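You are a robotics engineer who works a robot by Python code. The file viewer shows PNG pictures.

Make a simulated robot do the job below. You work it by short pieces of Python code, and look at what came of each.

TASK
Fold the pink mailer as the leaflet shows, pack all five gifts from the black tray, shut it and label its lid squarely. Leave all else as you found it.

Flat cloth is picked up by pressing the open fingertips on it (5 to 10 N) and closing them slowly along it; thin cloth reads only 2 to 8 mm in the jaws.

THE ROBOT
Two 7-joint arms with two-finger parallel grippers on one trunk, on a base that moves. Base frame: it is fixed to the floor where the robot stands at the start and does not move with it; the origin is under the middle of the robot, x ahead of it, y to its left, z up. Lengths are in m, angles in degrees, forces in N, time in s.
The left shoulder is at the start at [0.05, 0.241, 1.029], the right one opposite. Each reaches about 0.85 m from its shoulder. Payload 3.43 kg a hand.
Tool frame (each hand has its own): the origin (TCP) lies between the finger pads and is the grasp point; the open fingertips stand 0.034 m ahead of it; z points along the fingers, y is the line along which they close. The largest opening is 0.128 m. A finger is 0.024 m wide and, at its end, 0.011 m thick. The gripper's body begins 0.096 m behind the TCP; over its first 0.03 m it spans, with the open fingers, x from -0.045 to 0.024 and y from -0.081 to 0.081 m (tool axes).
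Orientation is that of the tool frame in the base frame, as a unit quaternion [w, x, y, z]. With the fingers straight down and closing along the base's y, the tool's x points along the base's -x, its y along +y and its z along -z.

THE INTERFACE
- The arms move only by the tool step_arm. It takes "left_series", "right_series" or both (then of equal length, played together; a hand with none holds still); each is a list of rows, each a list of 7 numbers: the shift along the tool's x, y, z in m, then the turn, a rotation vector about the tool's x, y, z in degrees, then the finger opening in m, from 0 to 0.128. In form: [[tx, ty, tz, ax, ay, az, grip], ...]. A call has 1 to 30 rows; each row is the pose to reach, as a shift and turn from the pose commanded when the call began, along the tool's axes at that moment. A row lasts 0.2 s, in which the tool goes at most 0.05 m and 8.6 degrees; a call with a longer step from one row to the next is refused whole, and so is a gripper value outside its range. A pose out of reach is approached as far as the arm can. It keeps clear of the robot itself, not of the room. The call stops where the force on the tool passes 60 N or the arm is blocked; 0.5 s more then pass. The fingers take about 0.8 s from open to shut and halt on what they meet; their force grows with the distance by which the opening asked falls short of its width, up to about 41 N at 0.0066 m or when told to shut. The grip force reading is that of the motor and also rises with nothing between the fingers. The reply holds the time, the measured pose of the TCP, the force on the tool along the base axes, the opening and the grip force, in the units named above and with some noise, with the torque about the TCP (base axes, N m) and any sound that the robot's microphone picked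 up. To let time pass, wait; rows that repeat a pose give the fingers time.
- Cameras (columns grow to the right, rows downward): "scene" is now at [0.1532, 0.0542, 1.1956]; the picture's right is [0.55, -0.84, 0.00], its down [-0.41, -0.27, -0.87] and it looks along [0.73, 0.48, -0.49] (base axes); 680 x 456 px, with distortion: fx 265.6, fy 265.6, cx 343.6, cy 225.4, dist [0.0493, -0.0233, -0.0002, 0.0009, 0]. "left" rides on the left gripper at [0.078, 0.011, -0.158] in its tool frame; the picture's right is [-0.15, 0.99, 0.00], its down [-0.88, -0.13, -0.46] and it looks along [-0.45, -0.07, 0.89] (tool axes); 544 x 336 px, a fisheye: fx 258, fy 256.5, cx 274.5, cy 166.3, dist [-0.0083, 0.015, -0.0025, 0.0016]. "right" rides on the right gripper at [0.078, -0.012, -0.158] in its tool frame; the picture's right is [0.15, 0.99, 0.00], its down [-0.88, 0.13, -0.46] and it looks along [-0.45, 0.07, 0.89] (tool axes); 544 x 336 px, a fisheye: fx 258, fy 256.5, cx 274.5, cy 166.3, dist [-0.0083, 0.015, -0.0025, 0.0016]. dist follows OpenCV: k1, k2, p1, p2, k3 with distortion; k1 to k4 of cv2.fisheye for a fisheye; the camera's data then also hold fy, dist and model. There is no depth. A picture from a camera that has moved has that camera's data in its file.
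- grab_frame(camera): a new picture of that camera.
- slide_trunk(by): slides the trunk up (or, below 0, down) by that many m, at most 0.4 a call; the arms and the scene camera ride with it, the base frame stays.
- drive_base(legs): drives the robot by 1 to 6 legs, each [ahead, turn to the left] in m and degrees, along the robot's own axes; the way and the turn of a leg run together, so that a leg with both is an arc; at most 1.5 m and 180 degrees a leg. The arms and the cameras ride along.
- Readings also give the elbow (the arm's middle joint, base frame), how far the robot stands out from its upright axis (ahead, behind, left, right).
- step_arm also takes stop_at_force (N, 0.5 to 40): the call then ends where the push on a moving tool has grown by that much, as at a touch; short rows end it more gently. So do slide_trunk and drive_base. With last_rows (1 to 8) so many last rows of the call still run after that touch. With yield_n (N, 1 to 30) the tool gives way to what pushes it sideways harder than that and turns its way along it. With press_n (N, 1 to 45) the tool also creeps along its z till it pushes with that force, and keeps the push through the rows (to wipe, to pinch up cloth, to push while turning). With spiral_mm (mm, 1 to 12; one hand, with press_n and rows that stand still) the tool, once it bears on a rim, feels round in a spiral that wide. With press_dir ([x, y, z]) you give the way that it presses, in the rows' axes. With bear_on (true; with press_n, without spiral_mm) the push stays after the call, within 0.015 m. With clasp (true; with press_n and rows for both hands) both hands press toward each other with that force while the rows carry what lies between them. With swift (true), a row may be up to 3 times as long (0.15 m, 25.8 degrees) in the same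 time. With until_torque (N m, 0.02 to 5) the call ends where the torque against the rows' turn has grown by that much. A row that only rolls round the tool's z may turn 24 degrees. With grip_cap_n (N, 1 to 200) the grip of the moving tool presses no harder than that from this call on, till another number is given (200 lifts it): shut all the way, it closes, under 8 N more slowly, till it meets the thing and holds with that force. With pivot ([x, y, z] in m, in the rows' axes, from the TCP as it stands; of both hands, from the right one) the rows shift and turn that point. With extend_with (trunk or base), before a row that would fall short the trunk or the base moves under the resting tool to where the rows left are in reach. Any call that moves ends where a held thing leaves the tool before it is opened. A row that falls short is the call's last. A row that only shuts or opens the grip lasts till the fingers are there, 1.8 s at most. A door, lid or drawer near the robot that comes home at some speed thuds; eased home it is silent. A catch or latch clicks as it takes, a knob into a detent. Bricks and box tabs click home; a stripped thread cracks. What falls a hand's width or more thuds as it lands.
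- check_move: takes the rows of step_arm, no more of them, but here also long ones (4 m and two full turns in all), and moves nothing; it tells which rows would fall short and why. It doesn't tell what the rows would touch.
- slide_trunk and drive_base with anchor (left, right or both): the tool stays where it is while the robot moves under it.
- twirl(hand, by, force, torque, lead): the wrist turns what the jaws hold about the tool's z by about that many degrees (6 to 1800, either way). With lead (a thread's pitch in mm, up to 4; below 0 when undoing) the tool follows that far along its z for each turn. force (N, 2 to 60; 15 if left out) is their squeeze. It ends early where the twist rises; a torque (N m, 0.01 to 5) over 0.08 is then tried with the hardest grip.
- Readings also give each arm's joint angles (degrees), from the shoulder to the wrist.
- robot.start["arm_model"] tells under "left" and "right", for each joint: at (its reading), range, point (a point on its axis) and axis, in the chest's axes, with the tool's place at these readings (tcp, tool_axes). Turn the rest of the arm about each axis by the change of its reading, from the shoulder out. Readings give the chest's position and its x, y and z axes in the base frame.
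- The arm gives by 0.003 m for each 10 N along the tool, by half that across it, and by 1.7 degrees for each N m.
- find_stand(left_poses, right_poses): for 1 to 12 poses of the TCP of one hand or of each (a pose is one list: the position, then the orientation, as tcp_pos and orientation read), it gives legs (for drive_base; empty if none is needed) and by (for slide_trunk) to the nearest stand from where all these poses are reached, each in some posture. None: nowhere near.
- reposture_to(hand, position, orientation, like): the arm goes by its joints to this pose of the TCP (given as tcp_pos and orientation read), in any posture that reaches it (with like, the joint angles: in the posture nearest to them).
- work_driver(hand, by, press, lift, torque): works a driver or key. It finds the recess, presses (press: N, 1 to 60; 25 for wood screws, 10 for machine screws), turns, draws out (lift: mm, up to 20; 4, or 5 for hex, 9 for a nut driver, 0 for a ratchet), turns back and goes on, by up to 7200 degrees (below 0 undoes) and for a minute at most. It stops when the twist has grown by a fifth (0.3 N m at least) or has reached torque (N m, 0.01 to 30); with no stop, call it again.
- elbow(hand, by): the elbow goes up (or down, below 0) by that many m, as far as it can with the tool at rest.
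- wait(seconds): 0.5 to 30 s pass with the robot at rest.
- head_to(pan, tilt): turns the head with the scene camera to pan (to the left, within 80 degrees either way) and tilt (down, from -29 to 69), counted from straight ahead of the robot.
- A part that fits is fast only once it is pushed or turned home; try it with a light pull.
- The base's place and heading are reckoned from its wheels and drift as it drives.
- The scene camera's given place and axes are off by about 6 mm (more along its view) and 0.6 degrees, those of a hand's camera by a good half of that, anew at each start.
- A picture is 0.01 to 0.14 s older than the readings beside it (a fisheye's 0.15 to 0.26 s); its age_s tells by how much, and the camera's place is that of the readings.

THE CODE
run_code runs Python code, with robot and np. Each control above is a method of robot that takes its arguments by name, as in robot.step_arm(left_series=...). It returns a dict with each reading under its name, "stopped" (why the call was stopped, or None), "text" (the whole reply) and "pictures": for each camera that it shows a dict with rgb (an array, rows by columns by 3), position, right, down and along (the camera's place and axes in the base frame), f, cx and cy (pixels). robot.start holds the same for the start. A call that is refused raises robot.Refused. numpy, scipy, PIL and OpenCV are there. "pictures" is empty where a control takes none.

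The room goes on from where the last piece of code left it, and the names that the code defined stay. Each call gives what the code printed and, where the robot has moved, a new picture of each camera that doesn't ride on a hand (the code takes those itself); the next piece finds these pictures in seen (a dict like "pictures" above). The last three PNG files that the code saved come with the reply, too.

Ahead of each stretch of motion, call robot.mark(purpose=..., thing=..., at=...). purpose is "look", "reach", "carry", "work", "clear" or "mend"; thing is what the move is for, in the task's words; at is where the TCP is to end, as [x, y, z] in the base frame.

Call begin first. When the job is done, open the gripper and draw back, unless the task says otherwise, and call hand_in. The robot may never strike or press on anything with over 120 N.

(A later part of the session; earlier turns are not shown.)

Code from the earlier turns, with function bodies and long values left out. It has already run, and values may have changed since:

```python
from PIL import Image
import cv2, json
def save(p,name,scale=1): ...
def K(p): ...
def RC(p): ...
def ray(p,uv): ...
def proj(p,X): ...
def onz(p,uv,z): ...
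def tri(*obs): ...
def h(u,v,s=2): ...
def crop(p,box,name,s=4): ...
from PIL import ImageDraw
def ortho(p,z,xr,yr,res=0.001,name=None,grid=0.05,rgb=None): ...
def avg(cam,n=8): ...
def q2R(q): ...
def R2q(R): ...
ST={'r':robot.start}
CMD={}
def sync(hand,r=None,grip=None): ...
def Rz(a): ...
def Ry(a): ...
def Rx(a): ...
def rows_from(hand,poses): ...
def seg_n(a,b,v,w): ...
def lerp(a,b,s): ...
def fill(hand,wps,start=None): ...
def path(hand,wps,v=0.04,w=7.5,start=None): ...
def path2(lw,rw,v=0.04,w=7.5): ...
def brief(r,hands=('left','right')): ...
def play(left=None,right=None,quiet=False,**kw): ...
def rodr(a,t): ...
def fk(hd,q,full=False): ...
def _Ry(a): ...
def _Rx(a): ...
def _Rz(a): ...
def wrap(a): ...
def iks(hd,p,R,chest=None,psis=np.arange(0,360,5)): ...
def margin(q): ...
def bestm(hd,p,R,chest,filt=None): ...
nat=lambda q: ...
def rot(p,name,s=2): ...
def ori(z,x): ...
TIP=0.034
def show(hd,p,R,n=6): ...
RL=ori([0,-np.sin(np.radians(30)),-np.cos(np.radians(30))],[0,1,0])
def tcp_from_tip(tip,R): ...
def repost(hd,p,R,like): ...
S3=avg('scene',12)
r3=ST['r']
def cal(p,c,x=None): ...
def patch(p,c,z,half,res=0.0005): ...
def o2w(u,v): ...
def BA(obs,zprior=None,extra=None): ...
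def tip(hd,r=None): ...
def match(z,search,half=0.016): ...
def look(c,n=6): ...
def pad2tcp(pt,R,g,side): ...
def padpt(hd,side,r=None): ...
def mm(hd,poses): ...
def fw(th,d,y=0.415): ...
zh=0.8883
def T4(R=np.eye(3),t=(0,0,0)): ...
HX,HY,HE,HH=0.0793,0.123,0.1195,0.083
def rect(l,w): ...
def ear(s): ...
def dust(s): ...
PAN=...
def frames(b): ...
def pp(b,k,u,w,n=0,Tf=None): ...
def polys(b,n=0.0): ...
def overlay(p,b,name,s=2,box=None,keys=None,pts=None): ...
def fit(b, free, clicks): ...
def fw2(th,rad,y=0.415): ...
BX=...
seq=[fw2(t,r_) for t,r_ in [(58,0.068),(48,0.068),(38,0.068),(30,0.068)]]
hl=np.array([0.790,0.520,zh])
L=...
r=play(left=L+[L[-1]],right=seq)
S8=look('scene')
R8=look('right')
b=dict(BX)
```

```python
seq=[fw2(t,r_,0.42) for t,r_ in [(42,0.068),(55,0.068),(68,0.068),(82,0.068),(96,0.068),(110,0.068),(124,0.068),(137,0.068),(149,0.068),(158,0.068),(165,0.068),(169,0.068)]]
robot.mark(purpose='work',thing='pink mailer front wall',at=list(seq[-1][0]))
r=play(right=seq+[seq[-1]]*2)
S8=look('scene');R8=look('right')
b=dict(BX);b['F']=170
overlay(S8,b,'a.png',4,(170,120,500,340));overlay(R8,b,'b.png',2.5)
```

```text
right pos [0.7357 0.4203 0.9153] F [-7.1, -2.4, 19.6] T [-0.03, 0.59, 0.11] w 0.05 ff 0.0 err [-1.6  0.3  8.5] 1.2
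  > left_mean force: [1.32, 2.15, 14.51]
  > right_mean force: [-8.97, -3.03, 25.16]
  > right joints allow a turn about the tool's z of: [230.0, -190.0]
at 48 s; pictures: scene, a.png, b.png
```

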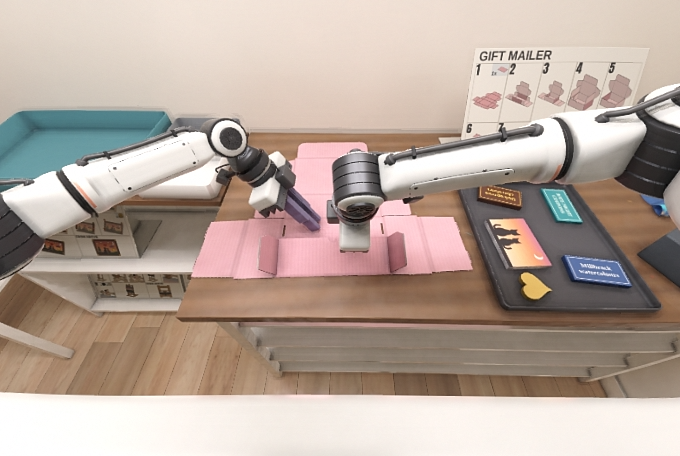

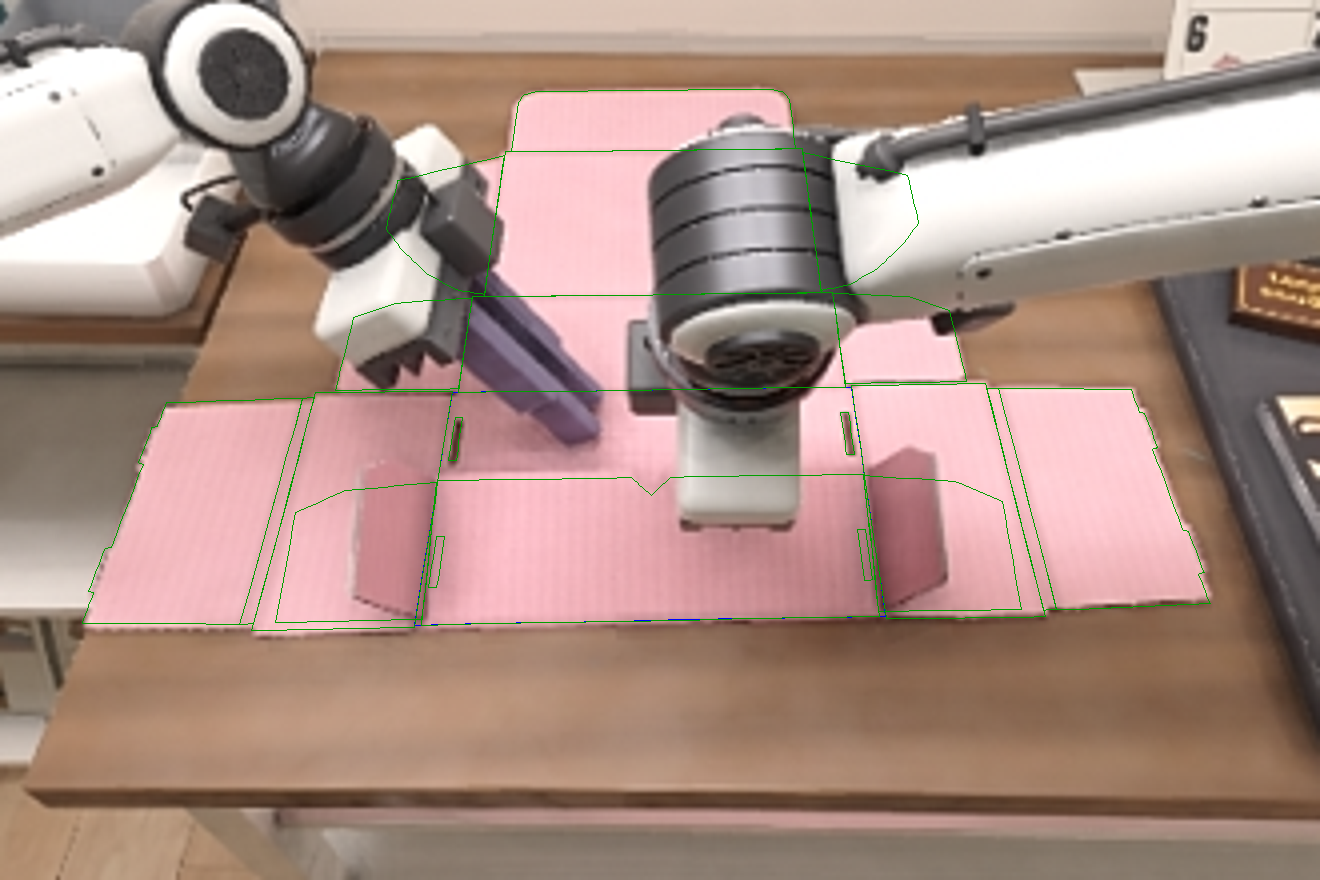

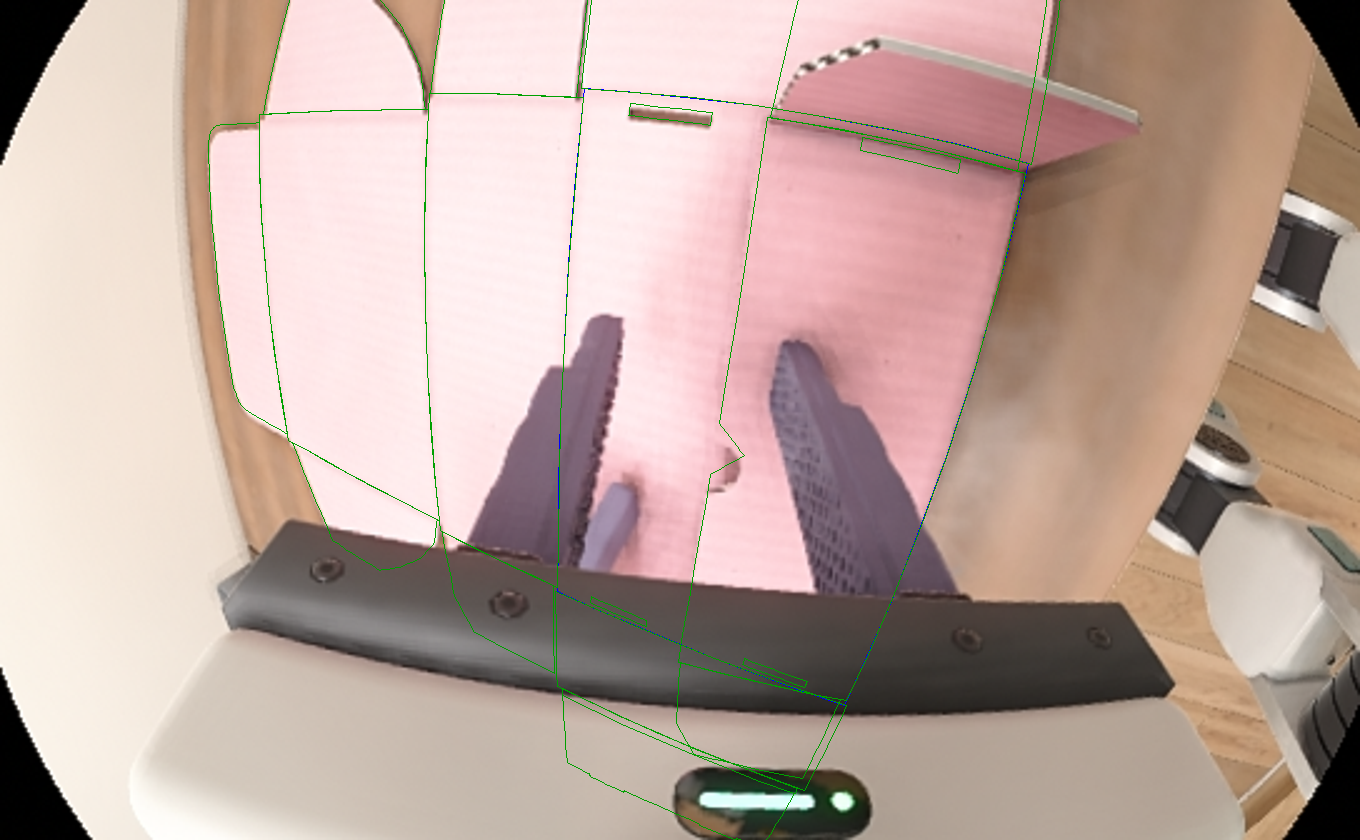

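```python
seq=[fw2(t,r_,0.42) for t,r_ in [(158,0.068),(145,0.068),(130,0.068),(115,0.068),(100,0.068),(87,0.068),(75,0.068),(64,0.068)]]
robot.mark(purpose='clear',thing='pink mailer front wall',at=list(seq[-1][0]))
r=play(right=seq+[seq[-1]]*2)
S8=look('scene');R8=look('right')
b=dict(BX);b['F']=90
overlay(S8,b,'a.png',4,(170,120,500,340));overlay(R8,b,'b.png',2.5)
```

```text
right pos [0.6387 0.4208 0.9527] F [0.6, -0.6, -0.8] T [0.01, -0.03, 0.02] w 0.0497 ff 0.0 err [-0.7  0.8 -0. ] 0.1
  > left_mean force: [-1.42, 2.7, 15.2]
  > right_mean force: [0.09, 0.07, -0.14]
  > right joints allow a turn about the tool's z of: [170.0, -200.0]
at 50 s; pictures: scene, a.png, b.png
```

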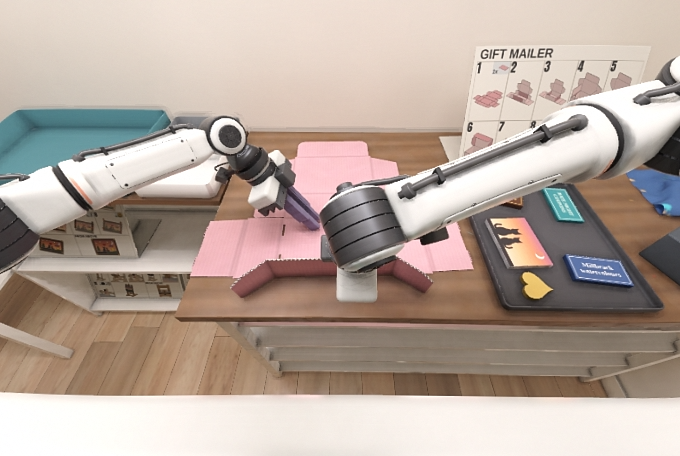

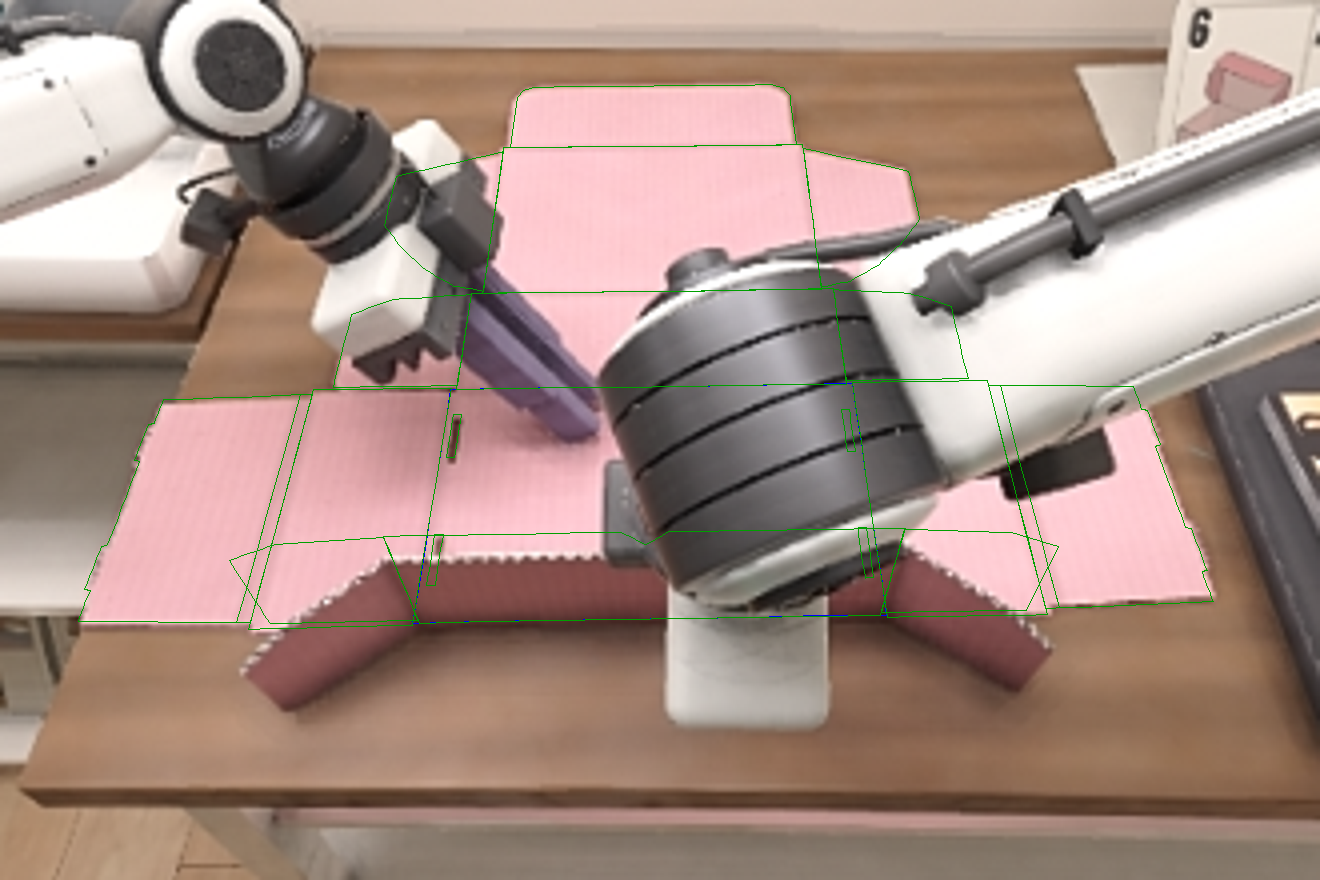

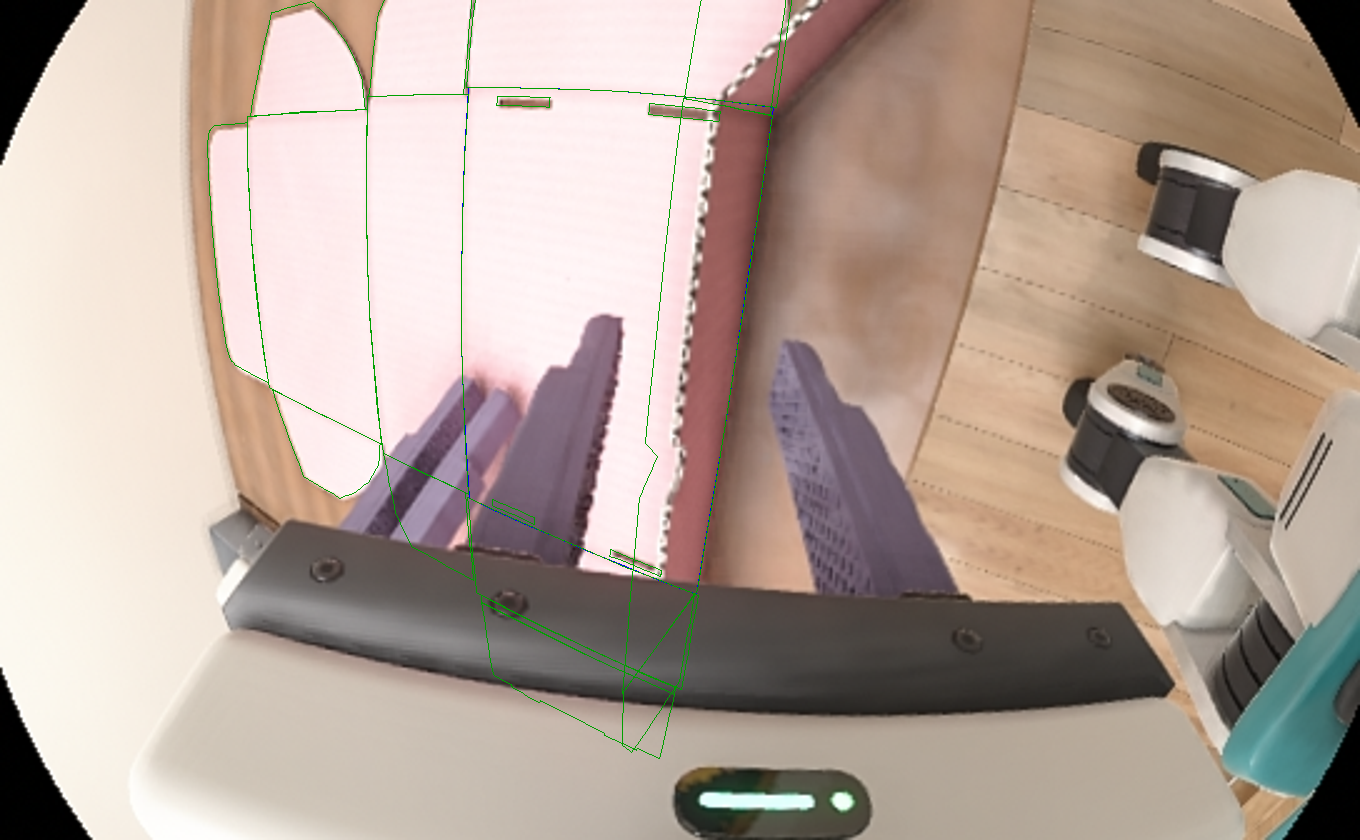

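```python
def c4(u,v,s=4,o=(170,120)): return (o[0]+(u+.5)/s-.5,o[1]+(v+.5)/s-.5)
BX=fit(BX,['x','y','yaw','F','FL','FR'],[(S8,('FL',0.075,0.065),c4(243,671)),(S8,('FL',0.075,0.003),c4(290,710)),(S8,('FR',0.075,-0.065),c4(1053,648)),(S8,('FR',0.075,-0.003),c4(1018,690)),(S8,('F',0.083,-HE),c4(387,559)),(S8,('F',0.083,HE),c4(903,551)),(S8,('Li',0.0805,0.074),c4(81,622)),(S8,('Ri',0.0805,-0.074),c4(1211,600)),(R8,('F',0.083,HE),h(718,100,2.5)),(R8,('base',0.042,-0.1162,.0015),h(524,103,2.5))])
def hand_boxes(hd,g):
    s=1 if hd=='left' else -1
    B={}
    for nm,sg in (('p',1),('m',-1)):
        def yy(a,b): return (min(sg*a,sg*b),max(sg*a,sg*b))
        B['f'+nm+'1']=((-0.0115,0.0115),yy(g/2,g/2+0.011),(0.0,0.034))
        B['f'+nm+'2']=((-0.012,0.012),yy(g/2,g/2+0.017),(-0.045,0.0))
        B['f'+nm+'3']=((-0.012,0.012),yy(g/2,g/2+0.021),(-0.096,-0.045))
    B['body']=((-0.024,0.024),(-0.081,0.081),(-0.150,-0.096))
    B['block']=((-0.045,-0.024),(-0.028,0.028),(-0.142,-0.100))
    B['flange']=((-0.036,0.036),(-0.036,0.036),(-0.20,-0.150))
    B['wrist']=((-0.04,0.04),(-0.04,0.04),(-0.276,-0.20))
    B['cam']=((0.062,0.102),(s*0.012-0.02,s*0.012+0.02),(-0.192,-0.152))
    B['brk']=((0.036,0.07),(s*0.008-0.01,s*0.008+0.01),(-0.185,-0.168))
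    return B
def draw_hand(I,p,hd,pose,box,s,col=(255,0,0)):
    d=ImageDraw.Draw(I)
    for k,(xr,yr,zr) in hand_boxes(hd,pose[2]).items():
        C_=np.array([[x,y,z] for x in xr for y in yr for z in zr])@pose[1].T+pose[0]
        uv=(proj(p,C_)-box[:2]+.5)*s-.5
        for i in range(8):
            for j in (1,2,4):
                if not i&j: d.line([tuple(uv[i]),tuple(uv[i|j])],fill=col)
def meas(hd,r=None):
    r=r or ST['r']; return (np.array(r[hd+'_tcp_pos']),q2R(r[hd+'_orientation']),r[hd+'_width'])
box=(100,50,500,330); I=Image.fromarray(S3['rgb']).crop(box).resize((1400,980),Image.BICUBIC)
for hd in('left','right'): draw_hand(I,cal(S3,'scene'),hd,meas(hd,r3),box,3.5)
I.save('a.png')
```

```text
{'x': np.float64(0.7413), 'y': np.float64(0.4602), 'yaw': np.float64(1.8577), 'F': np.float64(82.4268), 'FL': np.float64(-37.4433), 'FR': np.float64(-33.8641)} res [0.7 1.1 0.1 0.2 1.5 1.8 0.4 0.7 0.2 1.5]
at 50 s; pictures: a.png
```

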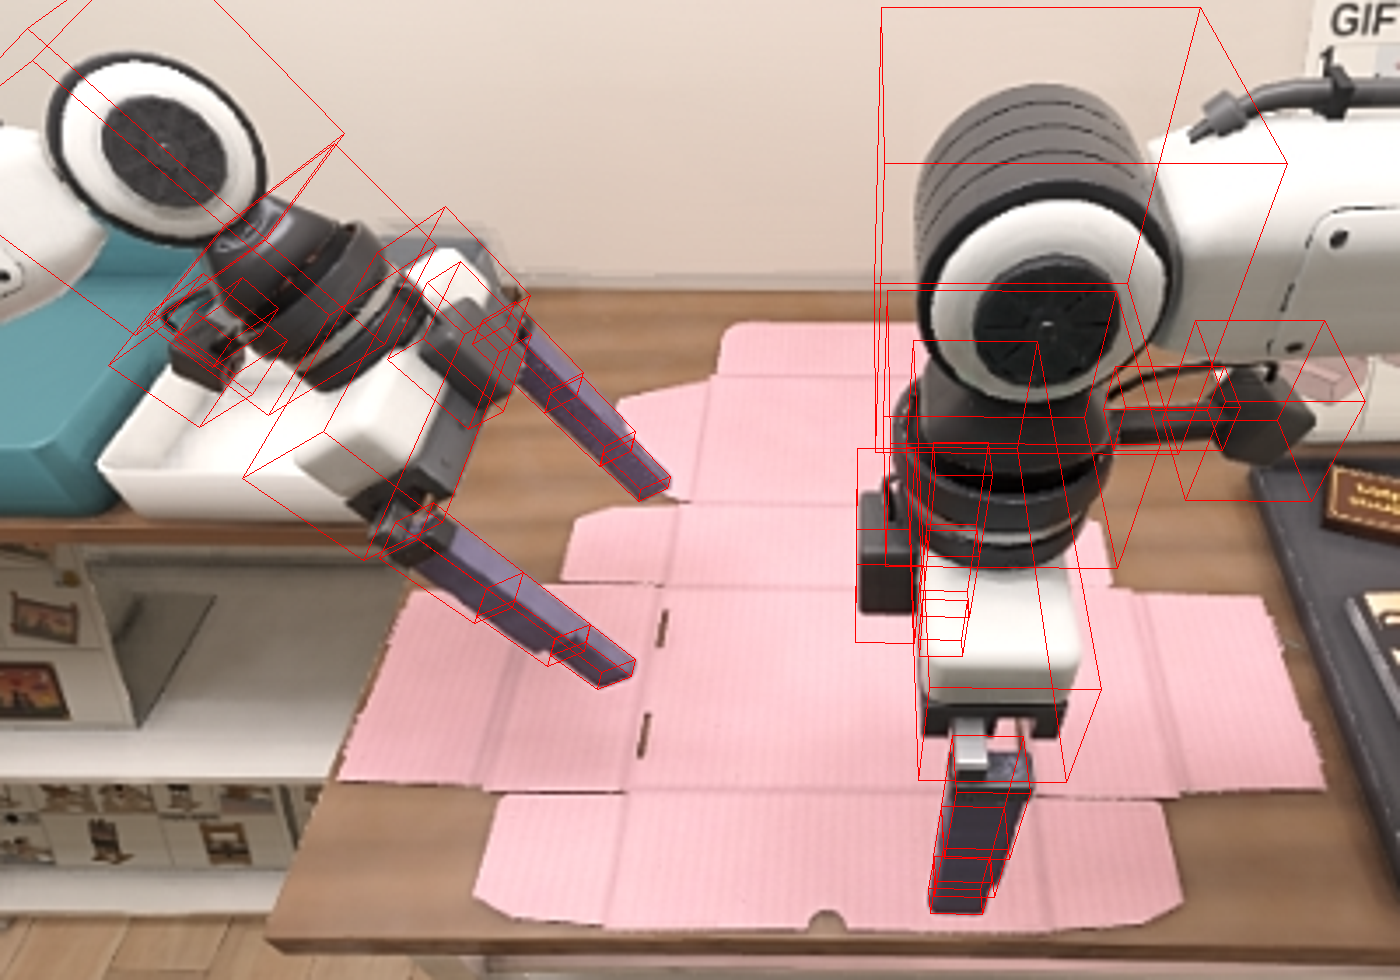

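```python
from matplotlib.path import Path as MPath
```

```text
Traceback (most recent call last):
  File "code31", line 2, in <module>
    from matplotlib.path import Path as MPath
ModuleNotFoundError: No module named 'matplotlib'
at 50 s; pictures: none, as the robot has not moved
```

```python
def hand_boxes(hd,g):
    s=1 if hd=='left' else -1
    B={}
    for nm,sg in (('+',1),('-',-1)):
        def yy(a,b): return (min(sg*a,sg*b),max(sg*a,sg*b))
        B['f'+nm+'1']=((-0.0115,0.0115),yy(g/2,g/2+0.011),(0.0,0.034))
        B['f'+nm+'2']=((-0.012,0.012),yy(g/2,g/2+0.016),(-0.045,0.0))
        B['f'+nm+'3']=((-0.012,0.012),yy(g/2,g/2+0.018),(-0.096,-0.045))
    w=max(0.068,g/2+0.017)
    B['body']=((-0.023,0.024),(-w,w),(-0.142,-0.096))
    B['block']=((-0.045,-0.023),(-0.024,0.024),(-0.136,-0.102))
    B['flange']=((-0.033,0.033),(-0.033,0.033),(-0.20,-0.142))
    B['wrist']=((-0.036,0.036),(-0.036,0.036),(-0.27,-0.20))
    B['cam']=((0.067,0.098),(s*0.012-0.015,s*0.012+0.015),(-0.184,-0.152))
    B['brk']=((0.033,0.07),(s*0.008-0.008,s*0.008+0.008),(-0.18,-0.168))
    return B
SAMP={}
for k in ['base']+list(PAN):
    poly=np.array([(-HX,-HY),(HX,-HY),(HX,HY),(-HX,HY)] if k=='base' else PAN[k][3],np.float32)
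    pts=[(u,w) for u in np.arange(poly[:,0].min(),poly[:,0].max(),0.004) for w in np.arange(poly[:,1].min(),poly[:,1].max(),0.004) if cv2.pointPolygonTest(poly*1000,(float(u*1000),float(w*1000)),False)>0]
    for i in range(len(poly)):
        A_,B_=poly[i],poly[(i+1)%len(poly)]; pts+=list(np.linspace(A_,B_,int(np.linalg.norm(B_-A_)/0.002)+2))
    SAMP[k]=np.c_[np.array(pts),np.zeros(len(pts)),np.ones(len(pts))]
def sdbox(Q,b):
    b=np.array(b); d=np.abs(Q-b.mean(1))-(b[:,1]-b[:,0])/2
    return np.linalg.norm(np.maximum(d,0),axis=1)+np.minimum(d.max(1),0)
def hand_pts(hd,pose):
    out={}
    for k,b in hand_boxes(hd,pose[2]).items():
        g=[np.linspace(l,u,max(2,int((u-l)/0.008)+1)) for l,u in b]
        out[k]=np.array(np.meshgrid(*g)).reshape(3,-1).T@pose[1].T+pose[0]
    return out
ENV={'table':((0.576,1.17),(-0.6,0.748),(0.825,0.850)),'tray':((0.59,0.95),(-0.16,0.137),(0.85,0.875)),'wtray':((0.865,1.2),(0.755,1.4),(0.82,0.91)),'leaflet':((0.965,1.15),(-0.3,0.14),(0.85,1.15))}
def clear(hd,pose,b,other=None,thr=0.008):
    out={}; Tf=frames(b) if b else {}; HB=hand_boxes(hd,pose[2])
    for k in Tf:
        Q=((SAMP[k]@Tf[k].T)[:,:3]-pose[0])@pose[1]
        for nm,bx in HB.items():
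            d=sdbox(Q,bx).min()-0.0015
            if d<thr: out[nm+'/'+k]=round(d*1000,1)
    HP=hand_pts(hd,pose)
    for nm,Q in HP.items():
        for k,bx in ENV.items():
            d=sdbox(Q,bx).min()
            if d<thr: out[nm+'/'+k]=round(d*1000,1)
    if other is not None:
        oh='left' if hd=='right' else 'right'
        Q=(np.vstack(list(HP.values()))-other[0])@other[1]
        d=min(sdbox(Q,bx).min() for bx in hand_boxes(oh,other[2]).values())
        if d<0.03: out['hands']=round(d*1000,1)
    return {k:float(v) for k,v in out.items()}
def sketch(items,name,c=(0.72,0.46,0.95),sc=900):
    # items: list of (b,leftpose,rightpose); three orthographic views each
    W=480;Hh=360; I=Image.new('RGB',(3*W,Hh*len(items)),'white'); d=ImageDraw.Draw(I); c=np.array(c)
    for n,(b,lp,rp) in enumerate(items):
        for j,M in enumerate([np.array([[0,-1,0],[0,0,-1]]),np.array([[1,0,0],[0,0,-1]]),np.array([[0,-1,0],[-1,0,0]])]):
            f=lambda X:[tuple(v) for v in (np.array(X)-c)@M.T*sc+[W*j+W/2,Hh*n+Hh/2+(40 if j<2 else 0)]]
            for k,P_ in polys(b).items(): d.line(f(np.vstack([P_,P_[:1]])),fill=(220,0,120))
            for hd,ps,col in(('left',lp,(0,120,0)),('right',rp,(0,0,200))):
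                if ps is None: continue
                for k,(xr,yr,zr) in hand_boxes(hd,ps[2]).items():
                    uv=f(np.array([[x,y,z] for x in xr for y in yr for z in zr])@ps[1].T+ps[0])
                    for i in range(8):
                        for q in (1,2,4):
                            if not i&q: d.line([uv[i],uv[i|q]],fill=col)
    I.save(name)
def S(a): return np.sin(np.radians(a))
def Cs(a): return np.cos(np.radians(a))
def bw(b,X,Y,Z=0): return Rz(b['yaw'])@np.array([X,Y,Z])+np.array([b['x'],b['y'],b['z']])
def pose_pad(pt,R,g,side): return (pad2tcp(pt,R,g,side),R,g)
B1=dict(BX); B1.update(x=0.685,y=0.465,yaw=0)
# right hand: far/lower finger is '-' ; its pad normal is +y tool
def rb(b,th,v=0.055,lean=55,Y=-0.092,g=0.075,roll=None):
    z=np.array([0,S(lean),-Cs(lean)]); n0=np.array([0,Cs(lean),S(lean)])
    wn=np.array([-S(th),0,Cs(th)]); n=wn-z*(wn@z); n/=np.linalg.norm(n)
    if roll is not None: n=n0*Cs(roll)+np.array([-1,0,0])*S(roll)
    R=np.stack([np.cross(n,z),n,z],1)
    low=max((R@np.array([s*0.0115,0,0]))@wn for s in(1,-1))
    pt=np.array([HX+v*Cs(th),Y,v*S(th)])-wn*(0.0015+low)
    return pose_pad(bw(b,*pt),Rz(b['yaw'])@R,g,-1)
def hold_l(b,X=0.025,Y=0.035,lx=20,ly=28,g=0.02,dz=0):
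    R=Rz(b['yaw'])@ori([S(lx),-S(ly),-np.sqrt(1-S(lx)**2-S(ly)**2)],[0,1,0])
    low=min((R@np.array([sx*0.0115,sy*(g/2+t),0]))[2] for sx in(1,-1) for sy in(1,-1) for t in(0,0.008))
    return (tcp_from_tip(bw(b,X,Y,0.0015-low+dz),R),R,g)
items=[]
for th in (15,30,50,70,88):
    b=dict(B1);b['B']=th;b['BR']=max(0,35*Cs(th)); p=rb(b,th); l=hold_l(b)
    print(th,mm('right',[p]),clear('right',p,b,l),'|',mm('left',[l]),clear('left',l,b)); 
    if th in(15,50,88): items.append((b,l,p))
sketch(items,'a.png')
```

```text
15 [47] {'f-1/B': -7.0, 'f-2/B': 6.5, 'f-1/BR': 0.6, 'f-2/BR': -4.0, 'f-3/BR': -5.7, 'f-1/table': 2.8} | [23] {'f-1/base': -0.8, 'f-1/table': 1.8}
30 [47] {'f-1/B': -6.9, 'f-2/B': 2.7, 'f-1/BR': -1.3, 'f-2/BR': -5.3, 'f-3/BR': -5.7, 'f-1/lid': 7.0, 'f-2/DR': 7.5} | [23] {'f-1/base': -0.8, 'f-1/table': 1.8}
50 [48] {'f-1/B': -6.7, 'f-2/B': -2.0, 'f-1/BR': -4.0, 'f-2/BR': -7.8, 'f-3/BR': 1.2, 'f-1/lid': 2.2, 'f-2/lid': 4.2, 'f-1/DR': 3.0, 'f-2/DR': -0.6} | [23] {'f-1/base': -0.8, 'f-1/table': 1.8}
70 [49] {'f-1/B': -5.9, 'f-2/B': -5.2, 'f-1/BR': -5.7, 'f-2/BR': -7.2, 'f-1/lid': -0.6, 'f-2/lid': 0.8, 'f-1/DR': 0.5, 'f-2/DR': -6.2, 'f-3/DR': -3.2, 'body/DR': 3.1} | [23] {'f-1/base': -0.8, 'f-1/table': 1.8}
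88 [50] {'f-1/B': -0.7, 'f-2/B': -0.8, 'f-1/BR': -0.7, 'f-2/BR': -0.8, 'f-1/lid': -0.6, 'f-2/lid': -0.1, 'f-1/DR': 0.3, 'f-2/DR': -1.6, 'f-3/DR': -1.9, 'body/DR': -1.0} | [23] {'f-1/base': -0.8, 'f-1/table': 1.8}
at 50 s; pictures: a.png
```

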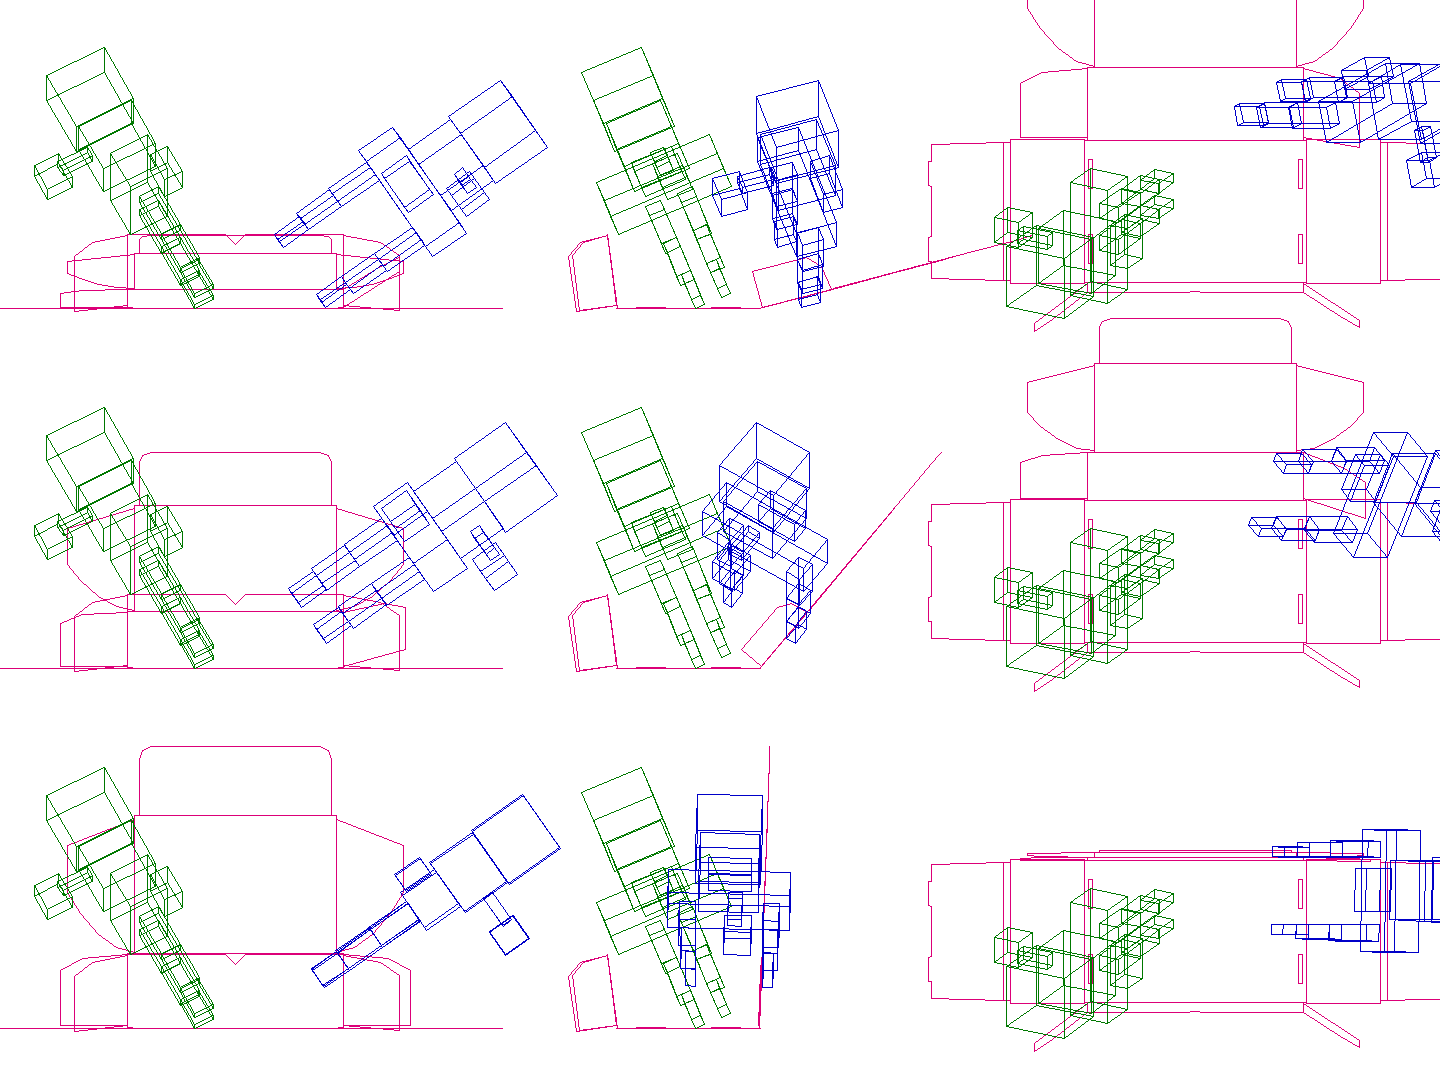

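```python
def rb(b,th,v=0.05,lean=60,d=0.03,g=0.075):
    z=np.array([0,S(lean),-Cs(lean)]); e=np.array([Cs(th),0,S(th)])
    wn=np.array([-S(th),0,Cs(th)]); n=np.cross(e,z); n/=np.linalg.norm(n)
    R=np.stack([np.cross(n,z),n,z],1)
    c=np.array([HX,-HE,0])+v*e-wn*0.0015
    return pose_pad(bw(b,*(c+d*z)),Rz(b['yaw'])@R,g,-1), np.degrees(np.arccos(np.clip(n@wn,-1,1)))
items=[]
for th,v,lean in ((30,0.056,62),(45,0.055,62),(60,0.053,62),(75,0.05,61),(88,0.048,60)):
    p,e=rb(B1,th,v,lean); b=dict(B1);b['B']=th;b['BR']=e;  l=hold_l(b)
    print(th,round(e),np.round(p[0]+p[1]@[0,-p[2]/2,TIP],3),mm('right',[p]),clear('right',p,b,l)); 
    if th in(30,60): items.append((b,l,p))
def prop_r(b,th=88,lean=54,Y=-0.066,g=0.075,dz=0):
    z=np.array([0,S(lean),-Cs(lean)]); n=np.array([-1.,0,0]); R=np.stack([np.cross(n,z),n,z],1)
    zt=0.0015+0.0115*S(lean)
    ztop=zt+(HE+Y)/np.tan(np.radians(lean))+0.012/S(lean)
    return pose_pad(bw(b,HX+0.0015+ztop*Cs(th),Y,zt+dz),Rz(b['yaw'])@R,g,-1)
b=dict(B1);b['B']=88;b['BR']=3; p=prop_r(b); print(mm('right',[p]),clear('right',p,b,hold_l(b),0.015)); items.append((b,hold_l(b),p))
sketch(items,'a.png')
```

```text
30 25 [0.814 0.372 0.864] [46] {'f-1/B': -0.1, 'f-2/B': 0.0, 'f-1/BR': -0.1, 'f-2/BR': -0.1, 'f-3/BR': -0.1, 'f-1/table': 0.9}
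45 21 [0.804 0.372 0.875] [47] {'f-1/B': -0.1, 'f-2/B': -0.1, 'f-1/BR': -0.1, 'f-2/BR': -0.1, 'f-3/BR': -0.1}
60 15 [0.792 0.372 0.883] [48] {'f-1/B': -0.1, 'f-2/B': -0.1, 'f-1/BR': -0.1, 'f-2/BR': -0.1, 'f-3/BR': -0.1}
75 8 [0.779 0.372 0.885] [50] {'f-1/B': -0.0, 'f-2/B': -0.0, 'f-1/BR': -0.0, 'f-2/BR': -0.0, 'f-3/BR': -0.0}
88 1 [0.767 0.371 0.884] [51] {'f-1/B': -0.0, 'f-2/B': -0.0, 'f-1/BR': -0.0, 'f-2/BR': -0.0, 'f-3/BR': -0.0}
[54] {'f+1/base': 0.8, 'f-1/base': 2.6, 'f-1/B': 0.9, 'f-2/B': 0.0, 'f-3/B': 2.1, 'f-2/BR': 0.0, 'f-3/BR': 0.1, 'body/BR': -2.3, 'f-3/DR': 11.7, 'body/DR': 2.2, 'block/DR': 12.2, 'flange/DR': 7.7, 'f+1/table': 3.0, 'f-1/table': 3.0}
at 50 s; pictures: a.png
```

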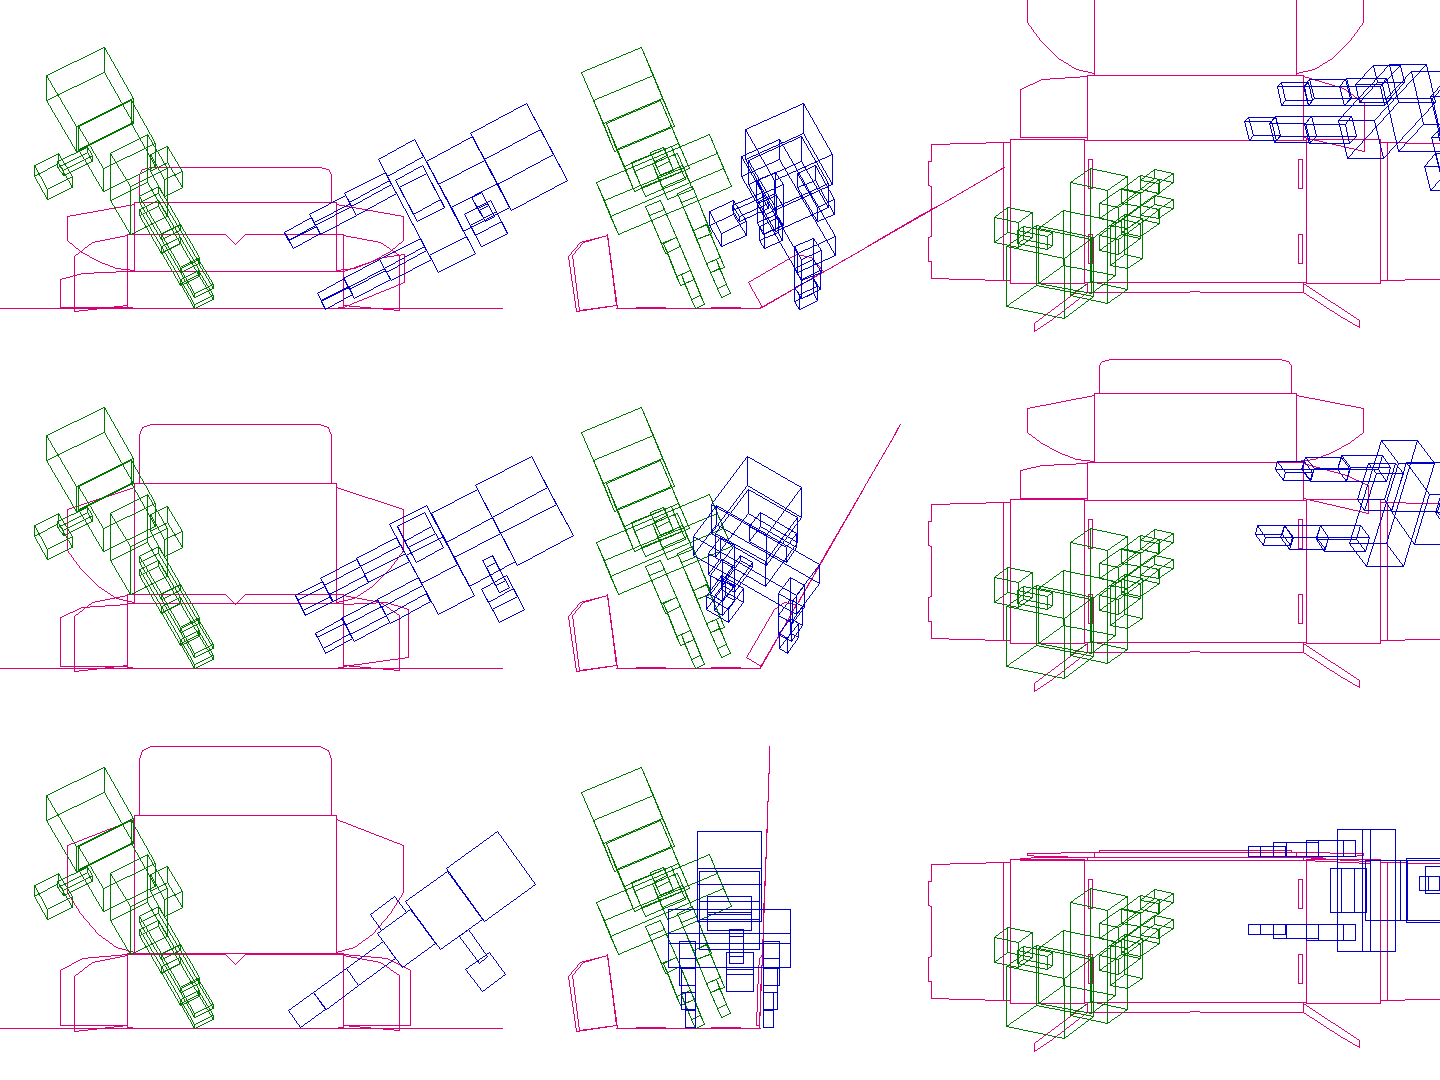

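```python
def chk(L,R_,bs,thr=0.006,every=1):
    n=max(len(L or []),len(R_ or []))
    for i in range(0,n,every):
        b=bs[min(i,len(bs)-1)] if isinstance(bs,list) else bs
        l=L[min(i,len(L)-1)] if L else CMD['left']; r_=R_[min(i,len(R_)-1)] if R_ else CMD['right']
        a=clear('left',l,b,r_,thr) if L else {}; c=clear('right',r_,b,None if L else l,thr) if R_ else {}
        if a or c: print(i,'L',a,'R',c)
    a={}
    if L: a['left_series']=rows_from('left',(L+[L[-1]]*n)[:n][:30])
    if R_: a['right_series']=rows_from('right',(R_+[R_[-1]]*n)[:n][:30])
    print(n,'rows;',robot.check_move(**a)['text'])
def smooth(poses,start,k=1):
    # round the corners of a dense pose list
    P_=[start]+list(poses)
    for _ in range(k):
        Q=[P_[0]]
        for i in range(1,len(P_)-1): Q.append(lerp(P_[i],lerp(P_[i-1],P_[i+1],0.5),0.5))
        P_=Q+[P_[-1]]
    return P_[1:]
Tf=frames(BX)
def grip_on(b,k,u,w,zdir,g,nsign=1):
    # TCP on panel k at (u,w); tool z along zdir (projected into the panel), tool y = nsign*panel normal
    T=frames(b)[k]; n=T[:3,2]*nsign; z=np.array(zdir,float); z=z-n*(z@n); z/=np.linalg.norm(z)
    return (pp(b,k,u,w),np.stack([np.cross(n,z),n,z],1),g)
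gl=grip_on(BX,'F',0.078,-0.045,[0.14,-0.3,-0.95],0.04,1)
print(gl, RL)
gl_up=(gl[0]-gl[1][:,2]*0.045,gl[1],0.045)
def entry(b,Y,z,roll=10,lean=62,g=0.075):
    p,_=rb(b,roll,0.055,lean,g=g); R=p[1]
    return pose_pad(np.r_[bw(b,HX+0.051,Y)[:2],z],R,g,-1)
hov=entry(B1,-0.215,0.935)
l0=CMD['left']; r0=CMD['right']
L=path('left',[(l0[0]+[-0.005,0.005,0.03],None,0.02),(np.array([0.745,0.525,0.985]),None,0.035)],v=0.022)
L+=path('left',[gl_up],v=0.02,start=L[-1]); L+=path('left',[gl],v=0.015,start=L[-1])
R_=path('right',[(r0[0]+[0,-0.015,0.05],None,0.06)],v=0.028)
R_+=path('right',[hov],v=0.025,w=7.8,start=R_[-1])
L=smooth(L,l0);R_=smooth(R_,r0)
chk(L,R_,BX)
```

```text
(array([0.6503, 0.5023, 0.9288]), array([[ 0.009 ,  0.9908,  0.1354],
       [ 0.9539,  0.0321, -0.2983],
       [-0.2999,  0.1318, -0.9448]]), 0.04) [[ 0.     1.     0.   ]
 [ 0.866  0.    -0.5  ]
 [-0.5    0.    -0.866]]
9 L {'f-1/F': 2.2} R {}
10 L {'f-1/F': 4.6} R {}
17 rows; every row is in reach
at 50 s; pictures: scene
```

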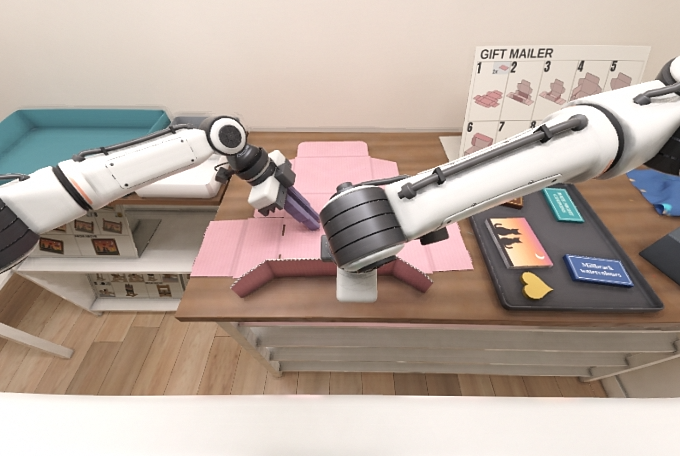

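```python
gl=grip_on(BX,'F',0.074,-0.042,[0.14,-0.3,-0.95],0.035,1)
gl_up=(gl[0]-gl[1][:,2]*0.06,gl[1],0.045)
L=path('left',[(l0[0]+[-0.005,0.005,0.035],None,0.02),(np.array([0.745,0.525,0.995]),None,0.035)],v=0.024)
L+=path('left',[gl_up],v=0.024,start=L[-1]); L+=path('left',[gl],v=0.016,start=L[-1])
L=smooth(L,l0)
robot.mark(purpose='reach',thing='pink mailer front wall',at=list(gl[0]))
r=play(left=L,right=R_)
r=play(left=[(gl[0],gl[1],0.0)],grip_cap_n=30)
S9=look('scene');R9=look('right')
overlay(S9,BX,'a.png',3,(120,90,560,360));overlay(R9,BX,'b.png',2.5)
```

```text
left pos [0.6521 0.4995 0.9249] F [0.1, -0.5, 0.3] T [0.02, 0.0, 0.0] w 0.0346 ff 0.2 err [1.2 0.2 0. ] 0.5
  right pos [0.8111 0.2383 0.9838] F [-0.6, 0.2, -0.1] T [0.01, -0.02, 0.01] w 0.0747 ff 0.0 err [1.6 0.9 0.1] 0.2
  > left joints allow a turn about the tool's z of: [170.0, -200.0]
  > right joints allow a turn about the tool's z of: [190.0, -170.0]
  left pos [0.6521 0.4994 0.925 ] F [0.6, -0.4, 0.3] T [0.01, 0.0, -0.03] w 0.0027 ff 18.5 err [1.2 0.1 0.1] 0.5
  > left_mean force: [0.06, 0.2, -0.04]
  > right_mean force: [-0.08, -0.02, 0.01]
  > left joints allow a turn about the tool's z of: [170.0, -200.0]
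at 56 s; pictures: scene, a.png, b.png
```

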